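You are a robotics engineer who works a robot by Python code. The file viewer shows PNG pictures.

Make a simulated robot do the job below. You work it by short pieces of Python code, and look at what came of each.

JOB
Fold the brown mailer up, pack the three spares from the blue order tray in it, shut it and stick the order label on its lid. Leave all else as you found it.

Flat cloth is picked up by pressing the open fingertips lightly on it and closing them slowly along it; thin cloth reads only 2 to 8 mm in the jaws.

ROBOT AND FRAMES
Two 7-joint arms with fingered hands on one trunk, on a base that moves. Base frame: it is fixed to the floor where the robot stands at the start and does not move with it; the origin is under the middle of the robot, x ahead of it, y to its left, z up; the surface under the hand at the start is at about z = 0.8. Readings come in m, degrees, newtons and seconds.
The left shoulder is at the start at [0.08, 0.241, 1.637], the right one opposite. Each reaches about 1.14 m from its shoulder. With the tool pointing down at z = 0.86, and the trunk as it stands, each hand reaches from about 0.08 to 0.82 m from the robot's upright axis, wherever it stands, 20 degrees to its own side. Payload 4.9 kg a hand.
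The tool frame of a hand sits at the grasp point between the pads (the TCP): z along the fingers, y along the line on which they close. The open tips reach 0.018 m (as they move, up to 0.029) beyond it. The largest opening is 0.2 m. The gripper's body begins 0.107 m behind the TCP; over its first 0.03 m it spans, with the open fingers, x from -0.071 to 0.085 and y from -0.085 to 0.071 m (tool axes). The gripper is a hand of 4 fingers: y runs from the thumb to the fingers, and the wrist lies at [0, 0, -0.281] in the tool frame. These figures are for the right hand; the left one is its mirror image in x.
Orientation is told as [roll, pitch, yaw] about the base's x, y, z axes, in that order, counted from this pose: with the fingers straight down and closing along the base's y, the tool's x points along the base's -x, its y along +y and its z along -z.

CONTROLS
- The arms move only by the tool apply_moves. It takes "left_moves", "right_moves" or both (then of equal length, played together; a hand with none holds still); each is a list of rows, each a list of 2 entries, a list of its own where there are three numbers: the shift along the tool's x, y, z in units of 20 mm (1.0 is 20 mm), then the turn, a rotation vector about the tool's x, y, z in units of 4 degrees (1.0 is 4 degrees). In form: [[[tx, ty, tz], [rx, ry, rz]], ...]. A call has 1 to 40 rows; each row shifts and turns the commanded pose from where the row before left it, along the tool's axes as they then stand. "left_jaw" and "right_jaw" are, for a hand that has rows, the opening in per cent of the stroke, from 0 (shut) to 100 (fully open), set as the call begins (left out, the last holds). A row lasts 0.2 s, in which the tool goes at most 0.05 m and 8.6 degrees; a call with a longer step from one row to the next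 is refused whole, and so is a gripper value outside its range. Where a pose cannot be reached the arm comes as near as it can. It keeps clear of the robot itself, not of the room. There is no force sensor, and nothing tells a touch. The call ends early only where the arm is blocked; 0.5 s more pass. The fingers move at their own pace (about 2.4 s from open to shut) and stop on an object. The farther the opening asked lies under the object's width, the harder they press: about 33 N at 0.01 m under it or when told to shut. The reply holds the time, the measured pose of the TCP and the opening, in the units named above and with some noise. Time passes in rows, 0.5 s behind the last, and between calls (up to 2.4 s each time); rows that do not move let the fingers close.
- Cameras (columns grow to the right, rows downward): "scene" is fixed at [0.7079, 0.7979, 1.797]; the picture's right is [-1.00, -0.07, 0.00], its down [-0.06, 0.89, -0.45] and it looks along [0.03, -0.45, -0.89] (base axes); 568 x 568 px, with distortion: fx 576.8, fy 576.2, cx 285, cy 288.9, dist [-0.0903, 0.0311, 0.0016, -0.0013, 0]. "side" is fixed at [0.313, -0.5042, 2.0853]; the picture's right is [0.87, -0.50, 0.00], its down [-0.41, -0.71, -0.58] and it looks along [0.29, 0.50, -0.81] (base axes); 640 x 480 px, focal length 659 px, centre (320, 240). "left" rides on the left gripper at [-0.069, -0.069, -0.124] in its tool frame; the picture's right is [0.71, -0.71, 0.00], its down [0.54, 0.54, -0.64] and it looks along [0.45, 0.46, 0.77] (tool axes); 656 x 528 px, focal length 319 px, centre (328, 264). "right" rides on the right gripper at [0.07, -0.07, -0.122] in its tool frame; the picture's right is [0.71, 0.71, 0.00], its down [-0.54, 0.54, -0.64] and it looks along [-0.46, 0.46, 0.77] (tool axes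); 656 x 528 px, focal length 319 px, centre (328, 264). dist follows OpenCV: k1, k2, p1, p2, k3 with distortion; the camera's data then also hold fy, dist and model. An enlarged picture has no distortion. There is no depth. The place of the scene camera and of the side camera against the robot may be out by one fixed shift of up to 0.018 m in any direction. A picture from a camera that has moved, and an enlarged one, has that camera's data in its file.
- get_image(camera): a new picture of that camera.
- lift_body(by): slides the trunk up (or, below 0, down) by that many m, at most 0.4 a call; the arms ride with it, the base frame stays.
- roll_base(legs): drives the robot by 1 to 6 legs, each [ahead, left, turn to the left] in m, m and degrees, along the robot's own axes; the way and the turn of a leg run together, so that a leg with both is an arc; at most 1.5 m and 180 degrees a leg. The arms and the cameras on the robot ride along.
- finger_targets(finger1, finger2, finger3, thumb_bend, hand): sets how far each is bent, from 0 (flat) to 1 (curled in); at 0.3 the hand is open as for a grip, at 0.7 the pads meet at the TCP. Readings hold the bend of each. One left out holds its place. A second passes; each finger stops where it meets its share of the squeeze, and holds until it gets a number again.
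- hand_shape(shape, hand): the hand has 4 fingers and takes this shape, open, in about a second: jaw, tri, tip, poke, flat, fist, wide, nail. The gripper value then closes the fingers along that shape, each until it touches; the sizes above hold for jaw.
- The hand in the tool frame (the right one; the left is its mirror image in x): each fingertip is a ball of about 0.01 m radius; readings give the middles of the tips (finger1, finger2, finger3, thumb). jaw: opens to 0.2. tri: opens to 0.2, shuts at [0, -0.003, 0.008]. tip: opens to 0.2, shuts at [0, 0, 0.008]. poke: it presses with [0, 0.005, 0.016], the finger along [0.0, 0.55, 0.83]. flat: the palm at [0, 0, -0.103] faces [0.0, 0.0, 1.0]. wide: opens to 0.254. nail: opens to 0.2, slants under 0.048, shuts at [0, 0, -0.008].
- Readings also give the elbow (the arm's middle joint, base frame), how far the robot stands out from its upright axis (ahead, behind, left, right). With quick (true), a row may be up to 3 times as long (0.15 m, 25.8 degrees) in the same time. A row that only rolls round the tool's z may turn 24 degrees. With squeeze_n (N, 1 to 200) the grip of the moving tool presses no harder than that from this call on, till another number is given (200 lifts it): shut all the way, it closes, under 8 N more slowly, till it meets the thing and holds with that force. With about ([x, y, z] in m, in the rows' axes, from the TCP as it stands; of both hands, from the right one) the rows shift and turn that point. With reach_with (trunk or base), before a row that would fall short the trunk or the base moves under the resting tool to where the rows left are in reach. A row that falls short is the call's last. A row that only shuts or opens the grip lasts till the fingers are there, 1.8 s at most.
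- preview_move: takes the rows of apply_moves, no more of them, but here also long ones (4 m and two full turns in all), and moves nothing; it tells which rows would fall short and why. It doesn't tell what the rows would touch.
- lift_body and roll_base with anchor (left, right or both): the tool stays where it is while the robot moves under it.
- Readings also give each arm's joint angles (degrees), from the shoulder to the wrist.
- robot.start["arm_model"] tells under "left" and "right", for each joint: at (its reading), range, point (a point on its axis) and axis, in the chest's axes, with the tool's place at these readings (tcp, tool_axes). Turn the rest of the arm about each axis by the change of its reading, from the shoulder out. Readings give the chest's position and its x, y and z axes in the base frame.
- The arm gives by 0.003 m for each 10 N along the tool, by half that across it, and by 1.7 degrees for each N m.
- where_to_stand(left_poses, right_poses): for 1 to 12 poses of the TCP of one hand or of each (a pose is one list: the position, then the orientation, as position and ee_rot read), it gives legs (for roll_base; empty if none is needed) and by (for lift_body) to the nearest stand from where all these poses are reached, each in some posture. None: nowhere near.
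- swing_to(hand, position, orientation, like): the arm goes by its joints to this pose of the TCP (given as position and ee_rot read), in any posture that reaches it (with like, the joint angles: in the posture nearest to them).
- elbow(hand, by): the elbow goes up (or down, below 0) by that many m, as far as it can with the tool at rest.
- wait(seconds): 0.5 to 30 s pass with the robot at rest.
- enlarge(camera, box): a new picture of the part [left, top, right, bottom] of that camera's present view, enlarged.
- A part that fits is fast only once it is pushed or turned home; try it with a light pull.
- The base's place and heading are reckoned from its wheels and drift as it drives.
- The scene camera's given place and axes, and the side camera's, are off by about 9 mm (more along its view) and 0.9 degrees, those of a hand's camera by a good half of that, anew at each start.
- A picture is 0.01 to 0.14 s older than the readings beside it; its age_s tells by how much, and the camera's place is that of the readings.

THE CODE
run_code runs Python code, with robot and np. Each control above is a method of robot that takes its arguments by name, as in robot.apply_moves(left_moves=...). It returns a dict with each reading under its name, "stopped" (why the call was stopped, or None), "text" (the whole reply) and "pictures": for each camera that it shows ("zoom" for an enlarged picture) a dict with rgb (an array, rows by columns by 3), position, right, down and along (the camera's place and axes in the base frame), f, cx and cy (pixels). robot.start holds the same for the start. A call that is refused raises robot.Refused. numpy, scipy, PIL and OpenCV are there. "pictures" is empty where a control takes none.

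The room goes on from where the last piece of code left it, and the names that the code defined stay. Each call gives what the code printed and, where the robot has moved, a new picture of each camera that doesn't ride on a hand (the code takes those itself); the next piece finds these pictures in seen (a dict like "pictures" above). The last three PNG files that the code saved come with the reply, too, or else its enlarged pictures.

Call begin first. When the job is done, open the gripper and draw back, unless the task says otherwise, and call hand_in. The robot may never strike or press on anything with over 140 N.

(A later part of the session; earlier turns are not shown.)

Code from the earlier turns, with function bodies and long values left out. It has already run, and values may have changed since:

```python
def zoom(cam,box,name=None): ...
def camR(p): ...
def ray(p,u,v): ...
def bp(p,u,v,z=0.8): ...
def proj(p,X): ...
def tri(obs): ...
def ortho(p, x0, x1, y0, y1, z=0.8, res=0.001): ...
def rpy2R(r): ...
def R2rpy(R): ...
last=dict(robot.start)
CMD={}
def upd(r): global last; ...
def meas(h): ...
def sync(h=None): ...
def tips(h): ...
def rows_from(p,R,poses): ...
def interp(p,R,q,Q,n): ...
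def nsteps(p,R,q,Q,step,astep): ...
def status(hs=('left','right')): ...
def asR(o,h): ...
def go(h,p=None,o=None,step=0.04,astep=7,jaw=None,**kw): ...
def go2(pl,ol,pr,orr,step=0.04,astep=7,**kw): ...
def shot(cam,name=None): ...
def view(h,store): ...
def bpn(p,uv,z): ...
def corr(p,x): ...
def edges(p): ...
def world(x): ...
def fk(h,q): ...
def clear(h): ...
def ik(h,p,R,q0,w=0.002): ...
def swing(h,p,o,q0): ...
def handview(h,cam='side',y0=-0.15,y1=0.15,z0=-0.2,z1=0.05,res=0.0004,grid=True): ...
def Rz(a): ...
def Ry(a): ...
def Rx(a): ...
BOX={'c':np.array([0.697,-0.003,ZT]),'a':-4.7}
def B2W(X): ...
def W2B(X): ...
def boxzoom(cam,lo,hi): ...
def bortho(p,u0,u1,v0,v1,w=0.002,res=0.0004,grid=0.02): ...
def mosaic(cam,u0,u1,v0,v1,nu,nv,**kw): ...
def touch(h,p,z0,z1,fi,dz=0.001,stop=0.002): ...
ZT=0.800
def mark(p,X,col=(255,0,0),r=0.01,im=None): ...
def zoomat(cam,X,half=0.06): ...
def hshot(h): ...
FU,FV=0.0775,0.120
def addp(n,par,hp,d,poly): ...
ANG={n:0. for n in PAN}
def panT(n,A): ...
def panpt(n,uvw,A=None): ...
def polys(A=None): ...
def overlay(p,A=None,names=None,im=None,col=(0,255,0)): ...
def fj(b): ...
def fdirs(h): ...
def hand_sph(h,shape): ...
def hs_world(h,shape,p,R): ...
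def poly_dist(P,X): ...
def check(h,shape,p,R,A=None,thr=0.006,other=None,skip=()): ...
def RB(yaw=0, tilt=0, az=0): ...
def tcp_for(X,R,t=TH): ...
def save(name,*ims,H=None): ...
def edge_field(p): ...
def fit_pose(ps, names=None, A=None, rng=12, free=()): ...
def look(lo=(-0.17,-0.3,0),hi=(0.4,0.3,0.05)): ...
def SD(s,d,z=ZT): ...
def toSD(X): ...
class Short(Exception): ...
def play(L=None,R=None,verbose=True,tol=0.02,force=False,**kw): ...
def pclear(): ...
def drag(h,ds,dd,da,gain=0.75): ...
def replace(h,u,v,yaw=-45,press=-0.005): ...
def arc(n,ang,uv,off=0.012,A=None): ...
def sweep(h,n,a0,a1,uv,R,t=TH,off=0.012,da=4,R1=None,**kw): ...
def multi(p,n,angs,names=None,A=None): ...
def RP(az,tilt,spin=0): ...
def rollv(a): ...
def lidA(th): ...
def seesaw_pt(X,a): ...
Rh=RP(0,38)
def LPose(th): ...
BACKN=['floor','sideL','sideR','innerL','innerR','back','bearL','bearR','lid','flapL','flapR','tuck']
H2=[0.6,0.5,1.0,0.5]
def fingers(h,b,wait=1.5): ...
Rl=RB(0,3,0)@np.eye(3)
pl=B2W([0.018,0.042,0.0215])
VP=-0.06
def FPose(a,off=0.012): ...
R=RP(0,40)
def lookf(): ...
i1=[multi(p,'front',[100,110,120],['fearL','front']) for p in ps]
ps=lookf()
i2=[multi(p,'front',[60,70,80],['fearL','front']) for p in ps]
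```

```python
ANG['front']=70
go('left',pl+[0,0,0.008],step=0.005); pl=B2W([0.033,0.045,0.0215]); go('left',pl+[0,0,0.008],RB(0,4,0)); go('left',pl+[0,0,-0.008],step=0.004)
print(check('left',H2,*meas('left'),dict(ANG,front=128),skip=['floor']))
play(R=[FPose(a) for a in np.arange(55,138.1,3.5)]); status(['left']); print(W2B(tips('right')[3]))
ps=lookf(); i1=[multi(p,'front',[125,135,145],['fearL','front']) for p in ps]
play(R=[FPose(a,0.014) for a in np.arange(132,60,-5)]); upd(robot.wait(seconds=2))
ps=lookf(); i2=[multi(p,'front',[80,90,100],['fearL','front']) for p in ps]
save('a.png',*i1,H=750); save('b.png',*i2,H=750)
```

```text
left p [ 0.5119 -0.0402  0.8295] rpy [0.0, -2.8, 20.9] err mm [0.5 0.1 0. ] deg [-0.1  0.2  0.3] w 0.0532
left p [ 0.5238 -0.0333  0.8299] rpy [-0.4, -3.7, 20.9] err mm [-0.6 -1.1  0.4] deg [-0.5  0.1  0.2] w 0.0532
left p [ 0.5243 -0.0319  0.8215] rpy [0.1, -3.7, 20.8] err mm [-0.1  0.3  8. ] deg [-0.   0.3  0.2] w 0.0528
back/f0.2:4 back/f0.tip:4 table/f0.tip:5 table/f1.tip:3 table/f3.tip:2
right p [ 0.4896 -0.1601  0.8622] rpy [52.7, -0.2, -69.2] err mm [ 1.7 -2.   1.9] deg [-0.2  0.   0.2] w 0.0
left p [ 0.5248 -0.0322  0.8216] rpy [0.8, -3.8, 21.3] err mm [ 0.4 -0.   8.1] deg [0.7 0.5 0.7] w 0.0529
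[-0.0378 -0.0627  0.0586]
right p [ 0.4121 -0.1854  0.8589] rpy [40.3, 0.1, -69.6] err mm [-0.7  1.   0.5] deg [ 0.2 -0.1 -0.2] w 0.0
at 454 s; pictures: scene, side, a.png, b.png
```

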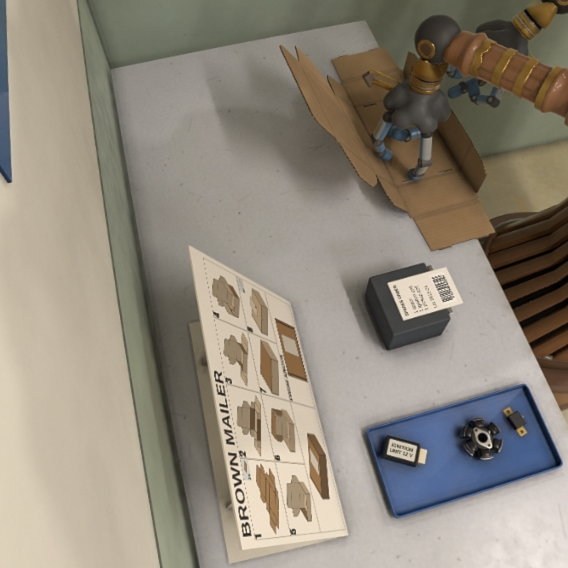

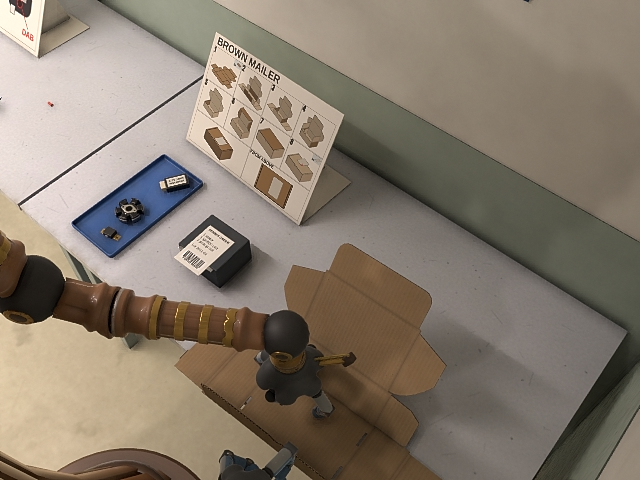

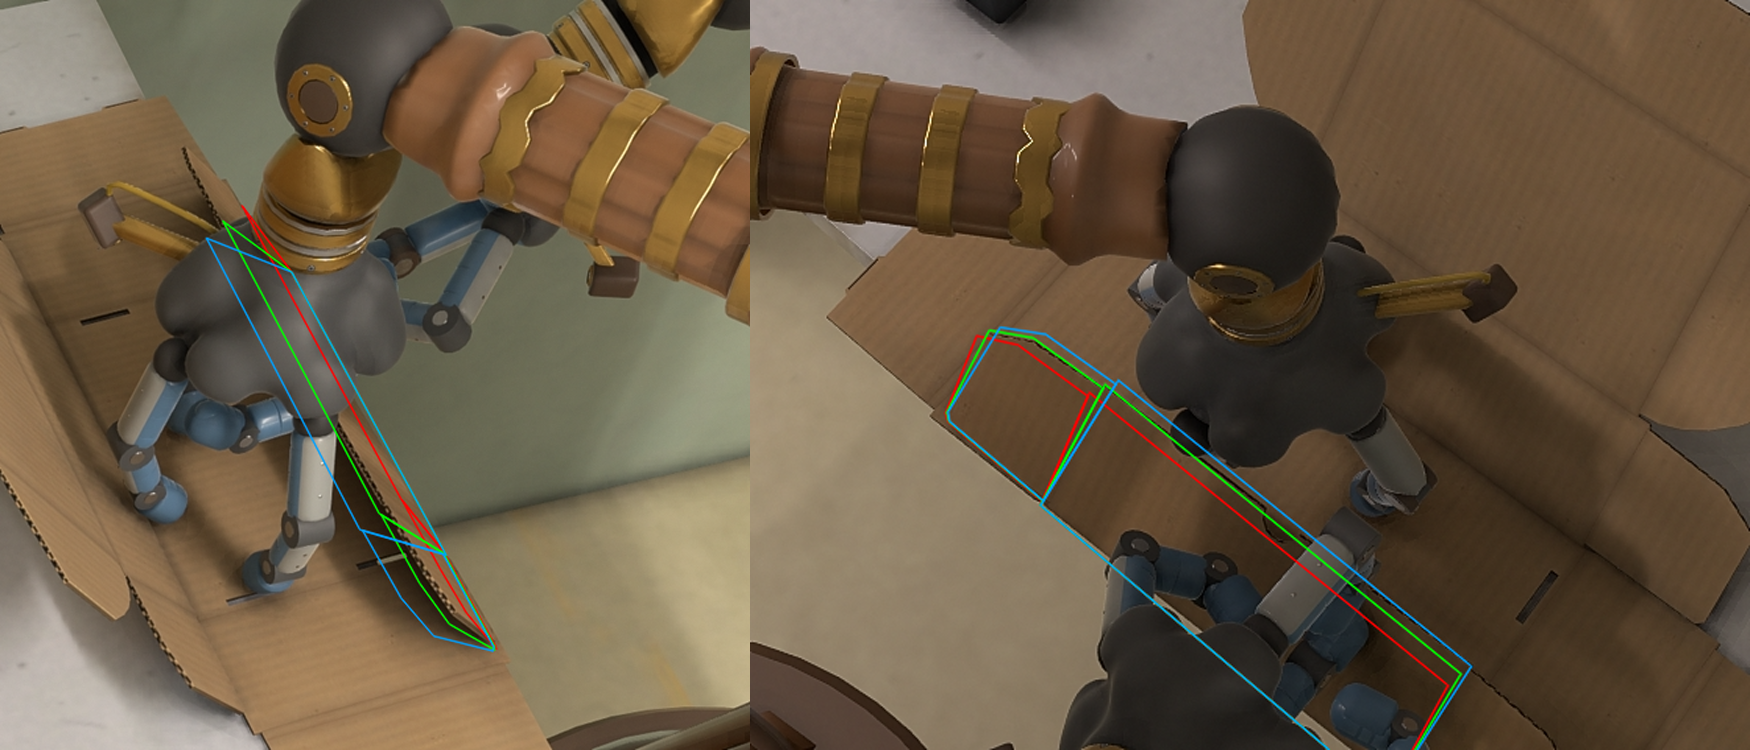

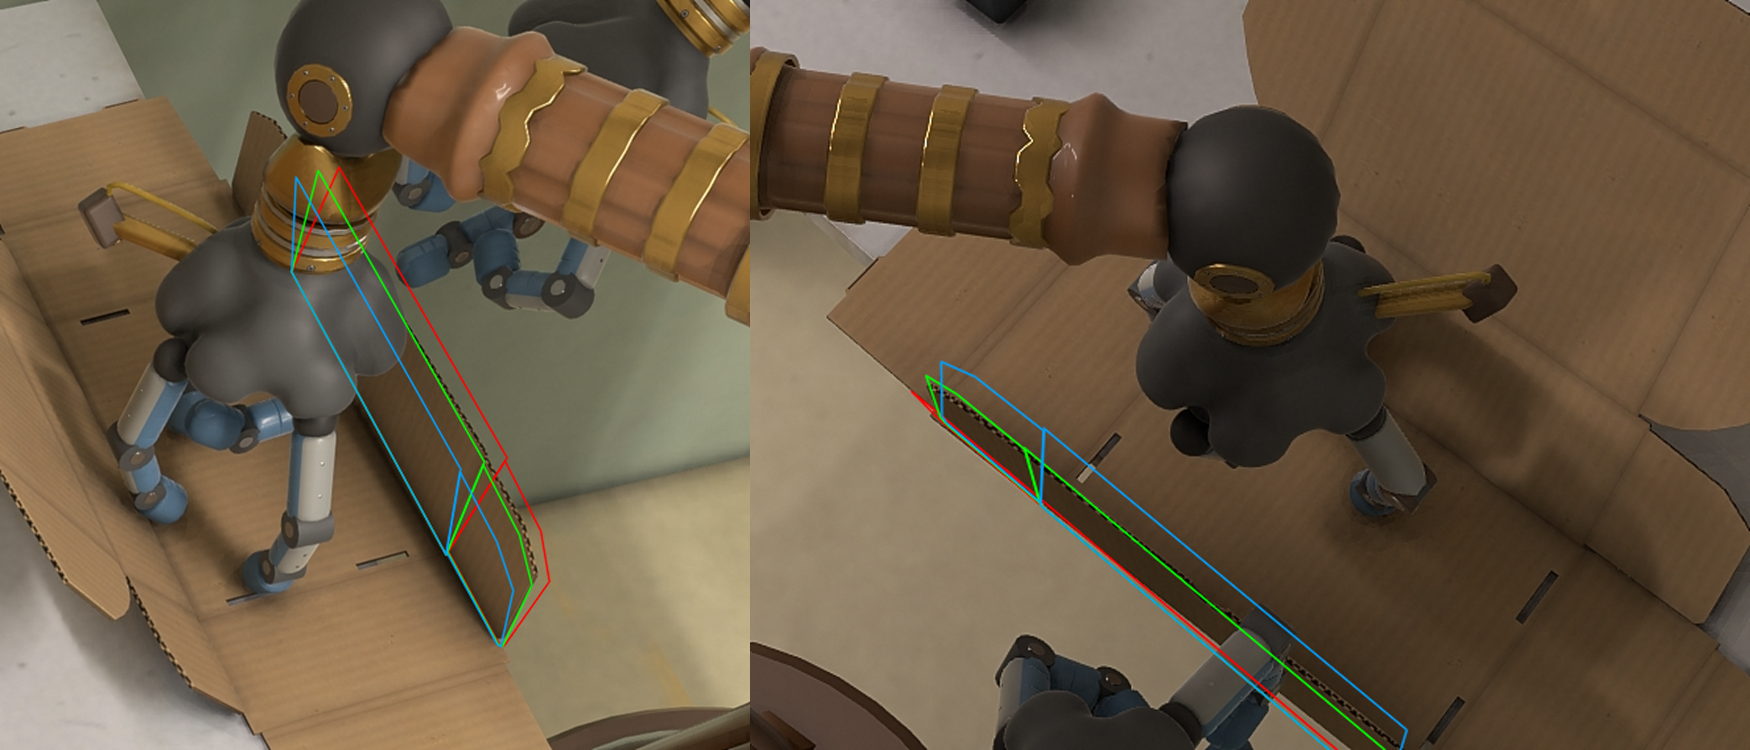

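```python
ANG['front']=87
go('left',CMD['left'][0]+[0,0,0.03],step=0.01); go('left',B2W([0.0,0.10,0.15])); go('left',B2W([0.05,0.30,0.2]),RB(0,20,-90))
go('right',B2W([-0.15,-0.2,0.16]),RP(0,30)); go('right',B2W([0.0,-0.27,0.13]),RB(0,12,90)); clear('right'); clear('left')
ps=look((-0.17,-0.3,0),(0.3,0.3,0.3)); fit_pose(ps,names=BACKN,free=['back','lid'],rng=12)
HR=[0.55,0.62,0.55,1.0]; LONG=[0.65,0.65,0.65,0.0]
Rr=RB(0,12,90); pr=tcp_for([0.015,-0.245,0.0145],Rr)
TL=np.array([0,-0.141,-0.012])
def lidB(th): return dict(ANG,back=th,lid=np.interp(th,[50,75,90,130],[3,14,17,24]),tuck=np.interp(th,[50,75,130],[2,3,4]))
def hook(th,R,along=0.328,vt=0.078,gap=0.0):
    # slide the finger along the panel normal until it just touches
    A=lidB(th); Rm,t=panT('tuck',A); n=Rz(BOX['a'])@Rm@[0,0,1.]
    s,lab=hand_sph('left',LONG); m=np.array([l.startswith('f3') for l in lab]); P=polys(A)['tuck']
    cen=TL+0.45*(np.array([0,-0.129,-0.036])-TL)
    p=B2W(panpt('tuck',[along,vt+0.008,0.001],A))-R@cen-n*0.06
    while (poly_dist(P,p+s[m,:3]@R.T)-s[m,3]-0.001).min()>gap: p=p+n*0.0005
    return p,R
RH=RB(0,28,-90)
for th in [50,70,90,110,130,138]:
    p,R=hook(th,RH); print(th,W2B(p+R@TL),check('left',LONG,p,R,lidB(th),other=('right',HR,pr,Rr),thr=0.01),'|',check('right',HR,pr,Rr,lidB(th),skip=['innerR'],thr=0.01), np.round(ik('left',p,R,last['left_joint angles'])[0]),round(ik('left',p,R,last['left_joint angles'])[1],2))
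save('a.png',*[overlay(p) for p in ps])
```

```text
left p [ 0.5225 -0.0334  0.844 ] rpy [-0.4, -3.8, 20.9] err mm [-1.9 -1.2  0.5] deg [-0.4  0.   0.2] w 0.0532
left p [0.4739 0.0092 0.9482] rpy [-0.5, -3.9, 20.9] err mm [-0.2  1.6 -1.8] deg [-0.5 -0.1  0.2] w 0.0532
left p [0.4504 0.2108 1.0014] rpy [-20.1, 0.1, 20.7] err mm [-0.1 -1.6  1.4] deg [-0.1  0.1  0.1] w 0.0532
right p [ 0.44   -0.3248  0.9607] rpy [30.1, 0.1, -69.5] err mm [0.6 1.2 0.7] deg [ 0.1 -0.1 -0.1] w 0.0
right p [ 0.6044 -0.3366  0.9305] rpy [12.0, 0.1, 20.5] err mm [-0.1  2.   0.5] deg [-0.   0.1 -0.1] w 0.0
right elbow [ 0.2341 -0.2461  1.1941] wall clr elbow 0.399 wrist 0.133 q [-4.1, 15.0, 25.1, 83.9, 3.0, -105.3, -129.7]
left elbow [0.0181 0.2428 1.1711] wall clr elbow 0.932 wrist 0.854 q [1.9, -13.5, 6.9, 122.4, 21.8, -103.6, 108.4]
pose [ 0.5147 -0.0858 22.3786 50.463   3.2361] n 326 med 0.38
50 [0.247  0.0762 0.1806] tuck/f3.1:-0 tuck/f3.2:2 | stripR/f1.tip:9 table/f0.tip:3 table/f1.tip:10 table/f2.tip:3 [  2.  12.   7.  79.  26. -84. 103.] 0.0
70 [0.1419 0.0762 0.2367] lid/f3.2:8 lid/f3.tip:5 tuck/f3.1:-0 tuck/f3.2:0 tuck/f3.tip:2 flapL/f2.2:2 flapL/f2.tip:-1 | stripR/f1.tip:9 table/f0.tip:3 table/f1.tip:10 table/f2.tip:3 [ -0.  -1.   4. 103.  27. -91. 112.] 0.0
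90 [0.041  0.0762 0.242 ] lid/f3.2:8 lid/f3.tip:3 tuck/f3.1:7 tuck/f3.2:1 tuck/f3.tip:-0 flapL/f0.2:9 flapL/f0.tip:2 | stripR/f1.tip:9 table/f0.tip:3 table/f1.tip:10 table/f2.tip:3 [ -0. -13.  -1. 115.  25. -90. 116.] 0.0
110 [-0.0482  0.0762  0.2107] lid/f3.tip:5 tuck/f3.2:3 tuck/f3.tip:-0 flapL/f0.2:6 | stripR/f1.tip:9 table/f0.tip:3 table/f1.tip:10 table/f2.tip:3 [  0. -24.  -6. 119.  23. -82. 116.] 0.0
130 [-0.1198  0.0762  0.1482] lid/f3.tip:7 tuck/f3.2:5 tuck/f3.tip:-0 fearL/f0.2:1 fearL/f0.tip:4 | stripR/f1.tip:9 table/f0.tip:3 table/f1.tip:10 table/f2.tip:3 [  2. -32. -10. 114.  21. -70. 113.] 0.0
138 [-0.1393  0.0762  0.1192] lid/f3.tip:8 tuck/f3.2:5 tuck/f3.tip:-0 fearL/f0.1:7 fearL/f0.2:8 | bearR/f1.1:10 bearR/f1.2:8 stripR/f1.tip:9 table/f0.tip:3 table/f1.tip:10 table/f2.tip:3 [  2. -33. -11. 110.  20. -65. 112.] 0.0
at 463 s; pictures: scene, side, a.png
```

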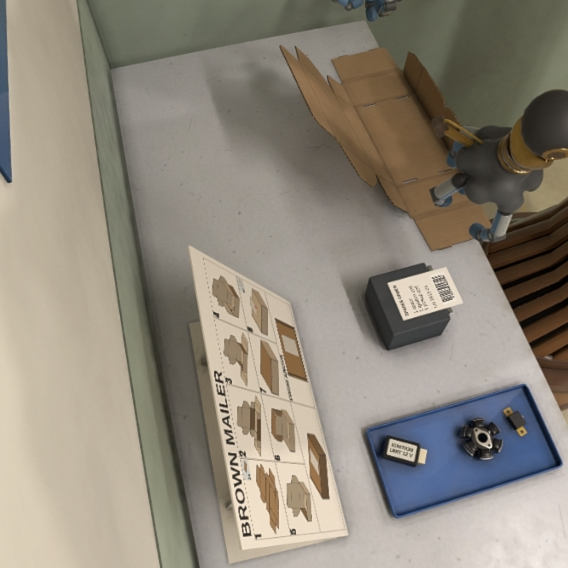

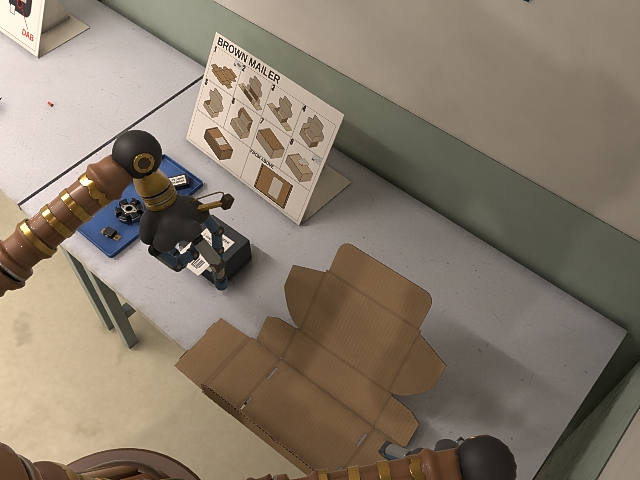

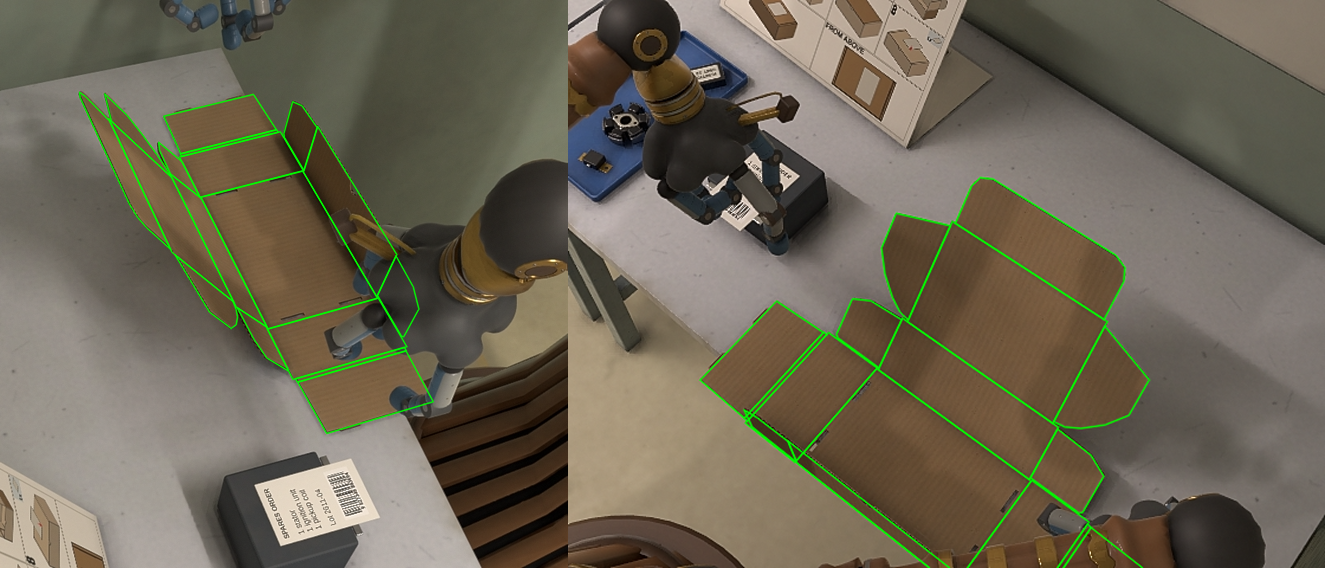

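```python
LONG=[0.0,0.55,0.0,0.0]; RH=RB(0,24,-90)
for th in [50,70,90,110,130,138]:
    p,R=hook(th,RH); print(th,W2B(p+R@TL),check('left',LONG,p,R,lidB(th),other=('right',HR,pr,Rr),thr=0.012))
upd(robot.hand_shape(shape='jaw',hand='right')); upd(robot.wait(seconds=1)); fingers('right',[0.3,0.3,0.3,1.0]); fingers('right',HR)
upd(robot.hand_shape(shape='jaw',hand='left')); upd(robot.wait(seconds=1)); fingers('left',LONG)
pr=tcp_for([0.015,-0.245,0.0145],Rr)
go('right',pr+[0,0,0.04],Rr); go('right',pr+[0,0,0.004],step=0.012); go('right',pr+[0,0,-0.009],step=0.004); print(W2B(tips('right')))
p,R=hook(50,RH,gap=0.015); vv=Rz(BOX['a'])@[0,1,0]
for k in (0.07,0.035,0): print(check('left',LONG,p+vv*k,R,lidB(50),thr=0.012))
go('left',p+vv*0.07+[0,0,0.05],R); go('left',p+vv*0.07,R); go('left',p,R,step=0.015); clear('left')
ps=look((-0.17,-0.3,0),(0.3,0.3,0.3)); save('a.png',*[overlay(p) for p in ps],hshot('left')['rgb'])
```

```text
50 [0.2478 0.0767 0.1794] tuck/f3.1:-0 tuck/f3.2:3
70 [0.1419 0.0767 0.236 ] lid/f3.2:8 lid/f3.tip:5 tuck/f3.1:-0 tuck/f3.2:0 tuck/f3.tip:2
90 [0.041  0.0767 0.2413] lid/f3.2:8 lid/f3.tip:3 tuck/f3.1:8 tuck/f3.2:1 tuck/f3.tip:-0
110 [-0.0479  0.0767  0.2104] lid/f3.2:10 lid/f3.tip:4 tuck/f3.2:4 tuck/f3.tip:-0
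130 [-0.1196  0.0767  0.148 ] lid/f3.tip:7 tuck/f3.2:5 tuck/f3.tip:-0
138 [-0.1391  0.0767  0.1195] lid/f3.tip:8 tuck/f3.2:6 tuck/f3.tip:-0
[[0.1109, -0.0003, 0.0084], [0.0012, 0.1106, 0.0083], [-0.1104, 0.0001, 0.0081], [-0.0006, 0.0342, -0.0493]]
[[0.0483, 0.0004, 0.0092], [-0.0004, 0.0299, 0.008], [-0.0467, 0.0001, 0.0084], [0.0002, 0.0342, -0.0496]]
[[-0.1398, -0.0001, -0.0097], [-0.0002, 0.0478, 0.0076], [0.1402, -0.0004, -0.0095], [0.0003, -0.1415, -0.0124]]
right p [ 0.6203 -0.3069  0.8625] rpy [11.9, 0.2, 22.4] err mm [-2.1  1.3  0.2] deg [-0.2  0.1  0. ] w 0.0671
right p [ 0.6223 -0.3078  0.8253] rpy [11.8, 0.0, 22.4] err mm [-0.1  0.4 -1. ] deg [-0.2 -0.1  0. ] w 0.0675
right p [ 0.6237 -0.3095  0.8219] rpy [11.8, 0.2, 22.1] err mm [ 1.3 -1.3  8.6] deg [-0.3  0.1 -0.3] w 0.0663
[[-0.031  -0.2454  0.0149]
 [ 0.0162 -0.2175  0.0202]
 [ 0.0623 -0.2455  0.0138]
 [ 0.0155 -0.2242  0.0771]]
pr_top/f1.2:9 pr0/f1.2:9 pr1/f1.2:9


left p [0.6519 0.262  0.9502] rpy [-24.1, 0.3, 22.1] err mm [-1.  -1.8 -1.7] deg [-0.2  0.2 -0.3] w 0.1838
left p [0.651  0.2626 0.9006] rpy [-24.2, 0.2, 22.1] err mm [-1.9 -1.2 -1.3] deg [-0.3  0.1 -0.3] w 0.1838
left p [0.6778 0.1991 0.9007] rpy [-24.2, 0.3, 22.2] err mm [-1.8  0.  -1.2] deg [-0.3  0.2 -0.2] w 0.1838
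left elbow [0.2215 0.2493 1.19  ] wall clr elbow 0.871 wrist 0.787 q [0.5, 13.4, 7.9, 78.0, 21.6, -85.6, 103.5]
at 484 s; pictures: scene, side, a.png
```

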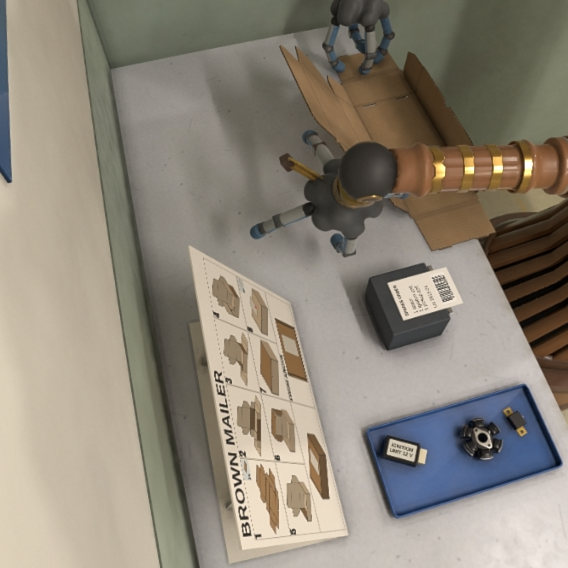

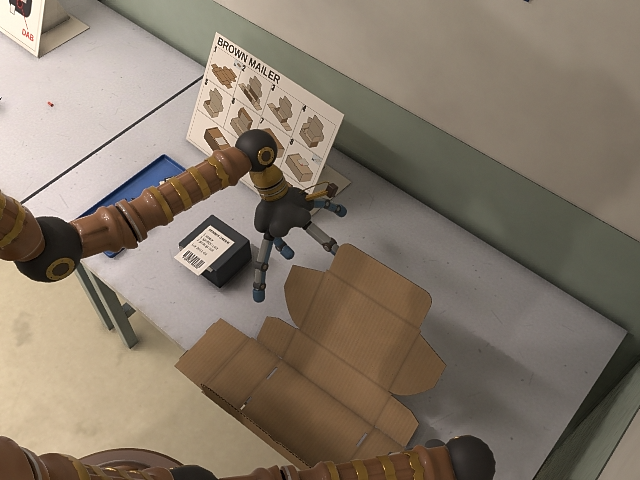

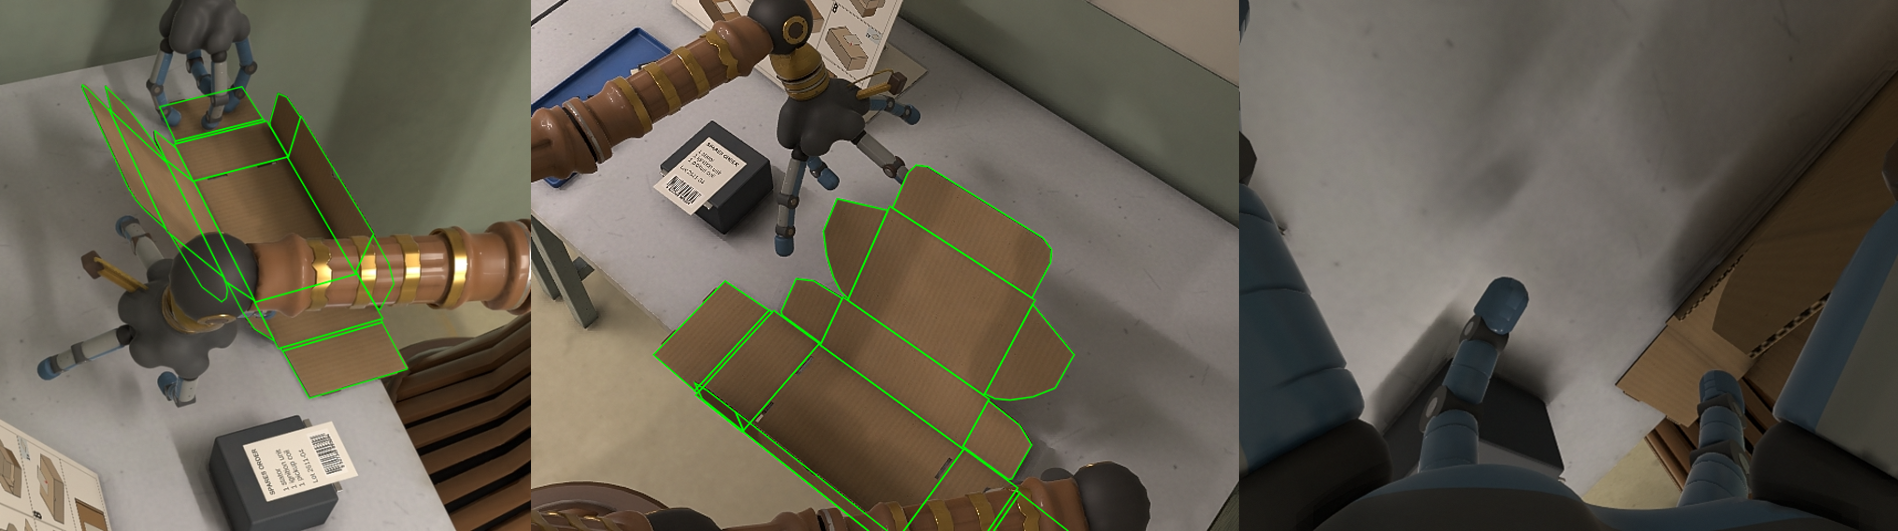

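```python
play(L=[hook(th,RH) for th in np.arange(50,105.1,2.5)]); clear('left'); status(['right'])
ANG.update(lidB(105)); ps=look((-0.2,-0.3,0),(0.15,0.3,0.3)); fit_pose(ps,names=BACKN,free=['back','lid'],rng=10); save('a.png',*[overlay(p) for p in ps],H=800)
```

```text
left p [0.4135 0.0894 0.9539] rpy [-24.1, 0.2, 22.6] err mm [-0.2 -0.2  0.7] deg [-0.2  0.1  0.2] w 0.1801
left elbow [-0.0385  0.2557  1.1836] wall clr elbow 0.963 wrist 0.771 q [-8.4, -21.0, -0.4, 120.2, 20.5, -86.4, 122.4]
right p [ 0.6255 -0.3087  0.8221] rpy [11.7, -0.3, 22.2] err mm [ 3.1 -0.5  8.8] deg [-0.2 -0.4 -0.2] w 0.0637
pose [  0.5159  -0.0854  22.5661 108.263    0.5793] n 665 med 0.3
at 489 s; pictures: scene, side, a.png
```

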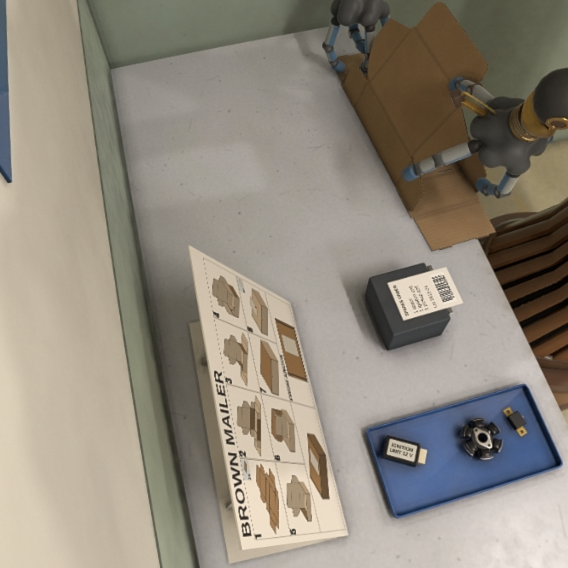

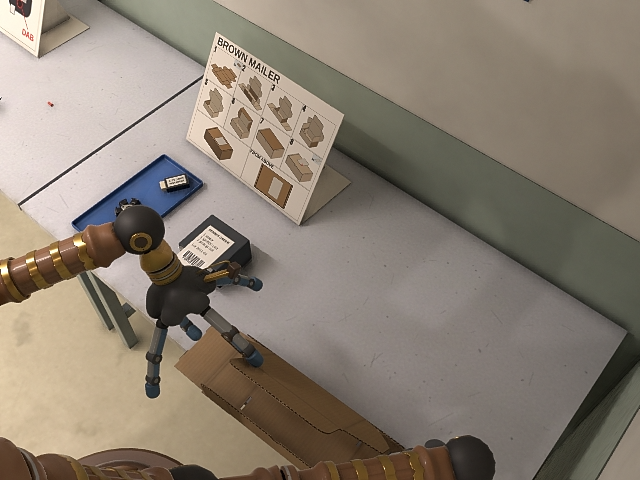

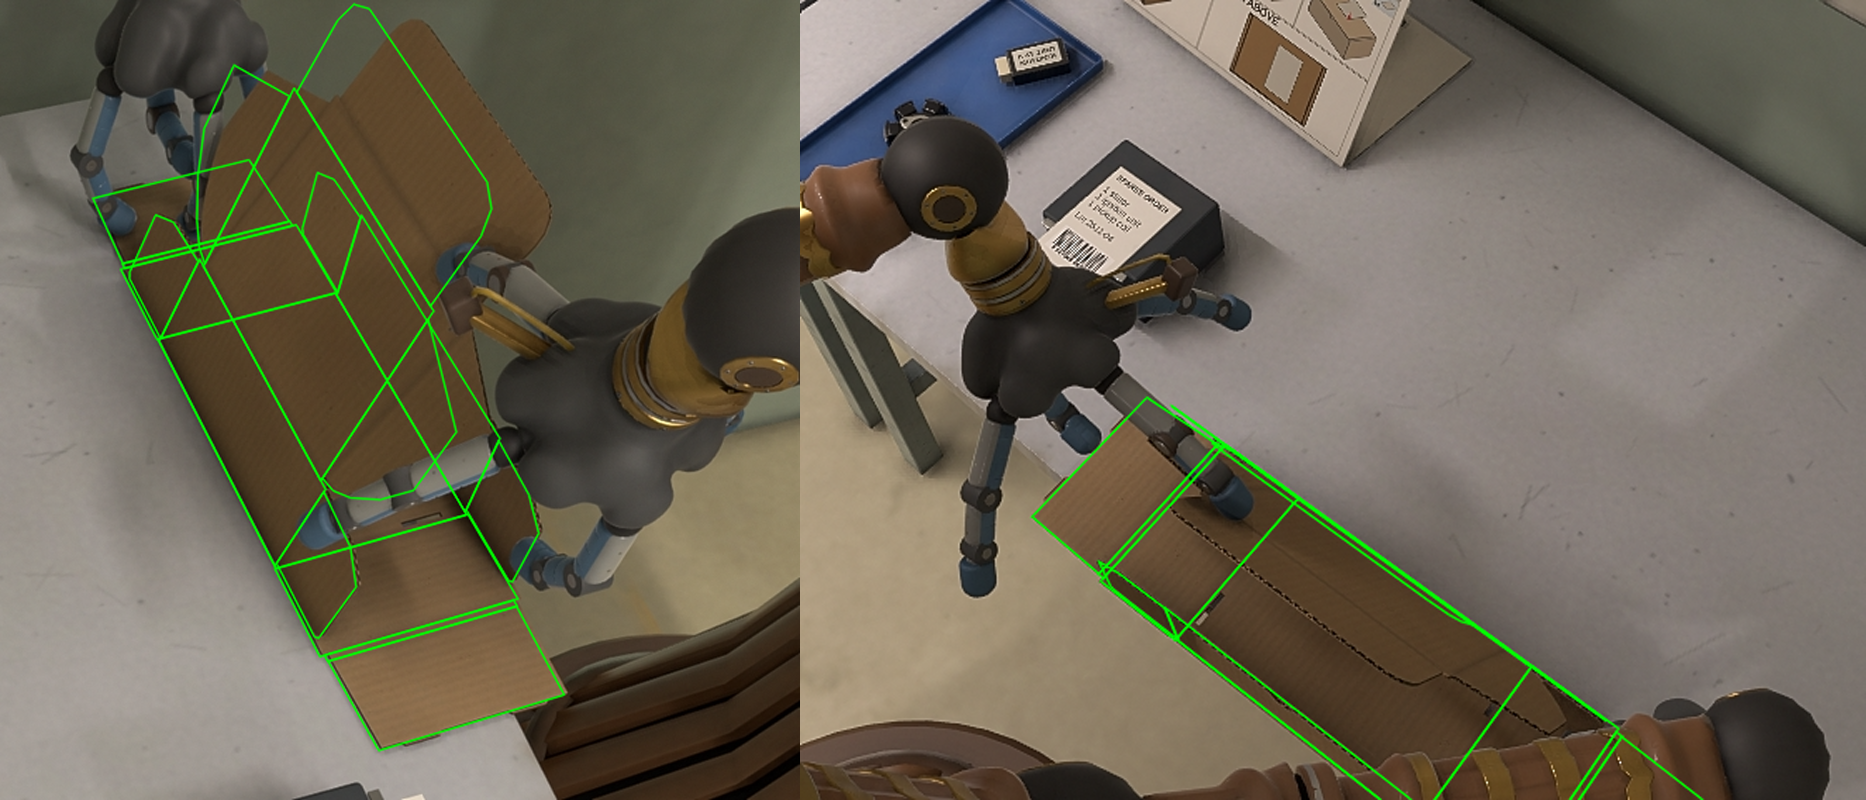

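```python
upd(robot.finger_targets(finger3=0.5,hand='left')); print(last['left_fingertips'])
play(L=[hook(th,RH) for th in np.arange(107,123.1,2)]); status(['right'])
ANG.update(back=129,lid=14)
p=boxzoom('scene',(-0.02,0.08,0),(0.1,0.22,0.09)); q=boxzoom('scene',(-0.2,-0.2,0),(0.1,0.2,0.22))
save('a.png',multi(p,'back',[120,130,140],['bearL']),multi(q,'lid',[10,20],['lid','tuck','flapR']),H=800)
```

```text
[[-0.1398, -0.0001, -0.0097], [-0.0002, 0.0478, 0.0076], [0.08, 0.0005, 0.0136], [0.0, -0.135, -0.0094]]
left p [0.3509 0.061  0.9058] rpy [-24.3, 0.2, 22.5] err mm [ 1.2 -1.7  0.9] deg [-0.4  0.1  0.1] w 0.18
right p [ 0.6256 -0.3087  0.8221] rpy [11.7, -0.3, 22.2] err mm [ 3.2 -0.5  8.8] deg [-0.2 -0.4 -0.2] w 0.0638
at 493 s; pictures: scene, side, a.png
```

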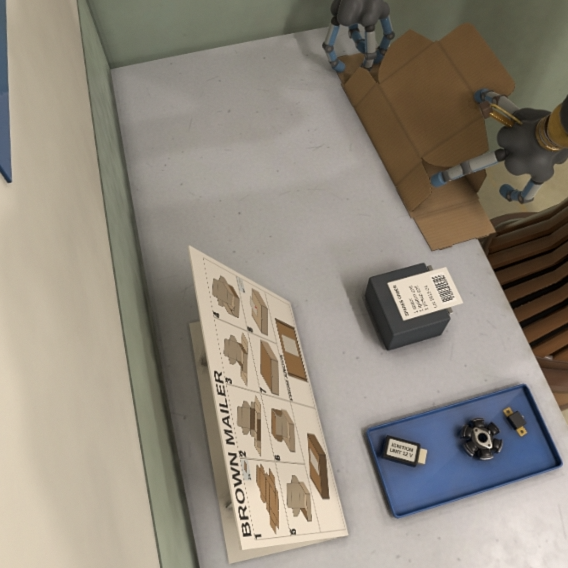

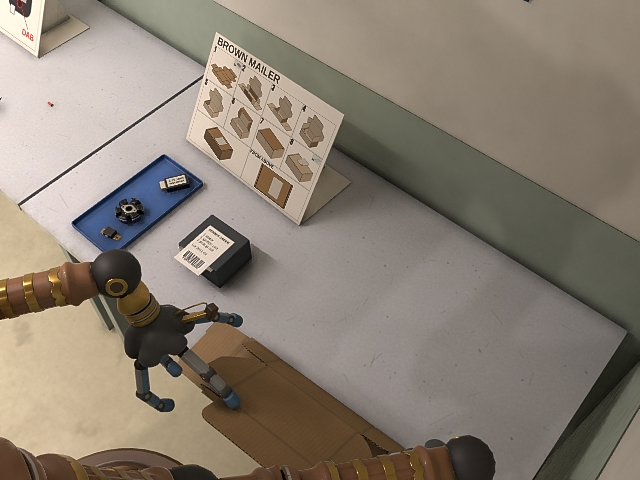

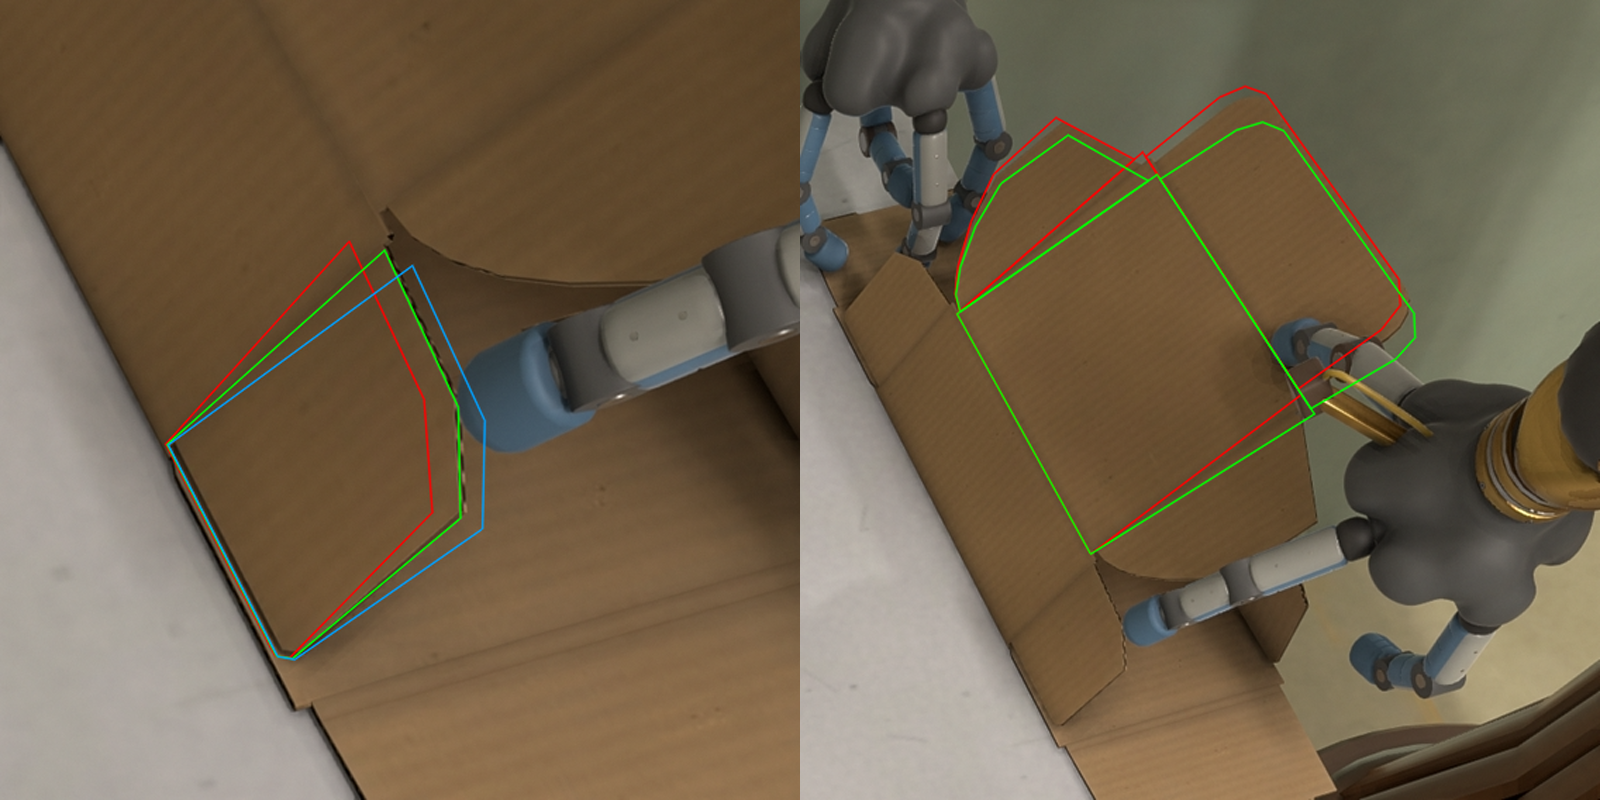

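```python
play(L=[hook(th,RH,gap=0.002) for th in np.arange(120,66,-3)]); upd(robot.wait(seconds=2))
ANG.update(back=87,lid=4,tuck=2)
p=boxzoom('scene',(0.02,0.08,0),(0.12,0.22,0.09)); q=boxzoom('scene',(-0.05,-0.2,0),(0.15,0.2,0.32)); s_=boxzoom('side',(-0.05,-0.2,0),(0.15,0.2,0.32))
save('a.png',multi(p,'back',[80,90],['bearL']),multi(q,'lid',[0,10],['lid','tuck','flapR']),multi(s_,'lid',[0,10],['lid','tuck','flapR']),H=600)
```

```text
left p [0.5776 0.1578 0.9683] rpy [-24.1, 0.3, 22.3] err mm [-0.1  0.3  2.3] deg [-0.2  0.2 -0.1] w 0.1841
at 499 s; pictures: scene, side, a.png
```

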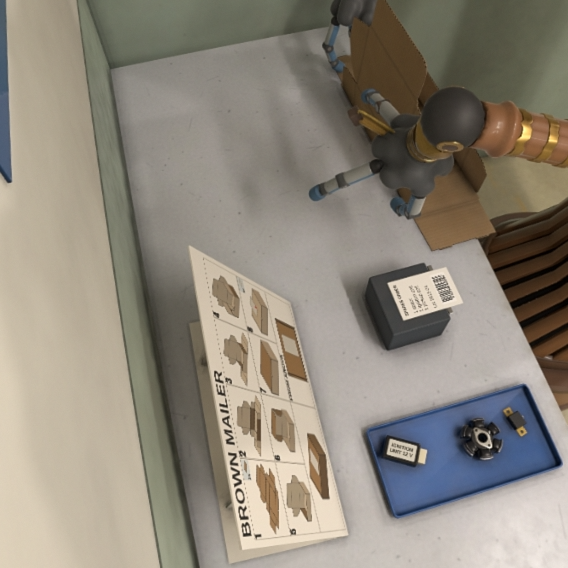

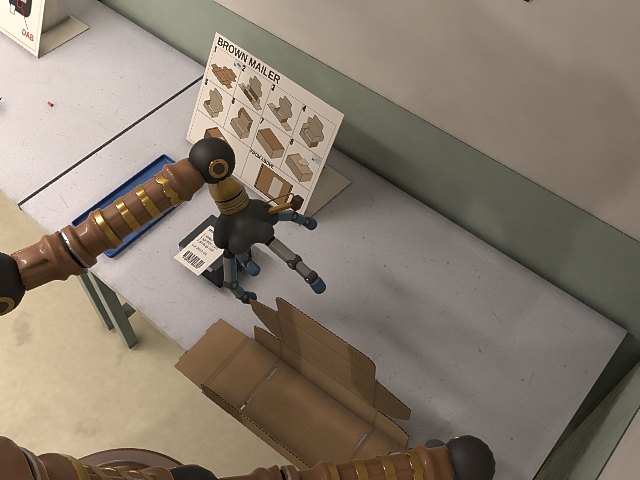

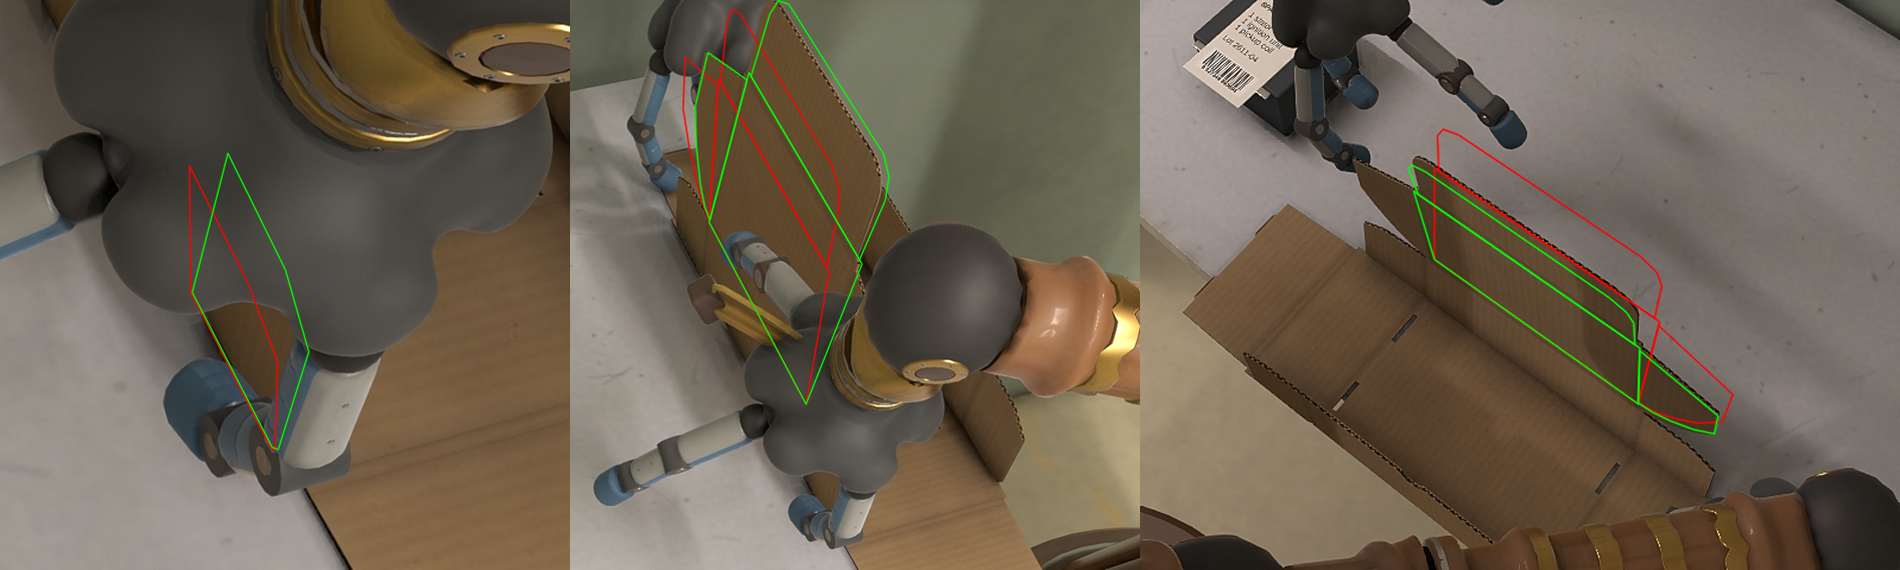

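```python
ANG.update(back=89,lid=6,tuck=1)
go('left',CMD['left'][0]+vv*0.07+[0,0,0.03],step=0.02); go('left',B2W([0.0,0.34,0.19]),RB(0,5,-90))
upd(robot.hand_shape(shape='jaw',hand='left')); go('left',jaw=15); upd(robot.wait(seconds=1))
go('left',None,RB(-90,0,0)); go('left',None,RB(-180,0,0)); clear('left')
L2=[0.65,0.0,0.65,0.65]; fingers('left',L2)
T2=np.array([0,0.140,-0.010])
def RF2(az,tilt=0): return RB(az-90,tilt,az)   # finger2 points toward az
def EPose(n,a,off=0.0125,L=0.058,hh=0.042):
    s=1 if n[-1]=='L' else -1; fr=n[0]=='f'
    az=-s*(90 if fr else np.interp(a,[0,30,135],[90,90,52])); R=RF2(az,-2)
    return tcp_for(arc(n,a,((-1 if fr else 1)*(FU+hh),s*(0.1175+L)),off),R,T2),R
A=dict(ANG)
for n in ('fearL','bearL'):
    for a in [-15,0,30,60,90,115,138]:
        A[n]=max(a,0); print(n,a,check('left',L2,*EPose(n,a),A,thr=0.012))
    A[n]=90
ps=look((-0.1,-0.3,0),(0.1,0.3,0.3)); fit_pose(ps,names=['floor','sideL','sideR','innerL','innerR'],rng=8); save('a.png',*[overlay(p) for p in ps],overlay(hshot('left')))
```

```text
left p [0.5531 0.2234 0.9962] rpy [-24.2, 0.1, 22.5] err mm [2.  1.2 0.2] deg [-0.2  0.   0.1] w 0.1841
left p [0.3849 0.2306 0.9885] rpy [-5.1, -0.4, 22.8] err mm [-0.6  2.1 -1.5] deg [ 0.1 -0.4  0.2] w 0.1841
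left p [0.3865 0.2308 0.9879] rpy [-5.1, 0.0, 22.8] err mm [ 1.   2.3 -2.1] deg [-0.1 -0.   0.2] w 0.03
left p [0.3857 0.2284 0.9895] rpy [-0.3, -0.4, -67.7] err mm [ 0.2 -0.1 -0.5] deg [-0.5  0.1 -0.3] w 0.0299
left p [0.3854 0.228  0.99  ] rpy [0.1, -0.3, -157.4] err mm [-0.1 -0.5  0. ] deg [-0.2  0.2  0. ] w 0.0299
left elbow [-0.0004  0.3623  1.189 ] wall clr elbow 1.051 wrist 0.797 q [-47.8, -22.9, 33.4, 126.7, 13.2, -107.0, -47.1]
[[-0.0236, -0.0002, 0.0075], [0.0, 0.1402, -0.0109], [0.0222, -0.0005, 0.0083], [0.0005, -0.0215, 0.0079]]
fearL -15 
fearL 0 fearL/f1.1:5 fearL/f1.2:-1 fearL/f1.tip:0
fearL 30 fearL/f1.1:11 fearL/f1.2:1 fearL/f1.tip:1
fearL 60 fearL/f1.2:3 fearL/f1.tip:0
fearL 90 fearL/f1.2:3 fearL/f1.tip:1
fearL 115 fearL/f1.2:3 fearL/f1.tip:0
fearL 138 fearL/f1.2:3 fearL/f1.tip:0
bearL -15 pr_top/f2.1:5 pr_top/f3.0:11 pr_top/f3.1:-2 pr_top/f3.2:6 pr0/f2.1:5 pr0/f2.2:5 pr0/f2.tip:6 pr0/f3.1:4 pr0/f3.2:-2 pr0/f3.tip:-1 pr3/f2.2:7 pr3/f2.tip:6 pr3/f3.0:11 pr3/f3.1:-2 pr3/f3.2:-2 pr3/f3.tip:-1
bearL 0 bearL/f1.1:5 bearL/f1.2:-0 bearL/f1.tip:0 pr_top/f2.0:12 pr_top/f2.1:1 pr_top/f2.2:9 pr0/f2.0:12 pr0/f2.1:1 pr0/f2.2:1 pr0/f2.tip:4 pr3/f2.1:4 pr3/f2.2:1 pr3/f2.tip:4
bearL 30 bearL/f1.1:11 bearL/f1.2:2 bearL/f1.tip:0 pr_top/f2.1:6 pr0/f2.1:6 pr3/f2.1:6
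bearL 60 bearL/f1.2:2 bearL/f1.tip:0
bearL 90 bearL/f1.2:3 bearL/f1.tip:1
bearL 115 fearL/f1.1:11 fearL/f1.2:11 bearL/f1.2:3 bearL/f1.tip:0
bearL 138 bearL/f1.2:3 bearL/f1.tip:1
pose [ 0.5144 -0.0859 22.5519] n 85 med 0.37
at 515 s; pictures: scene, side, a.png
```

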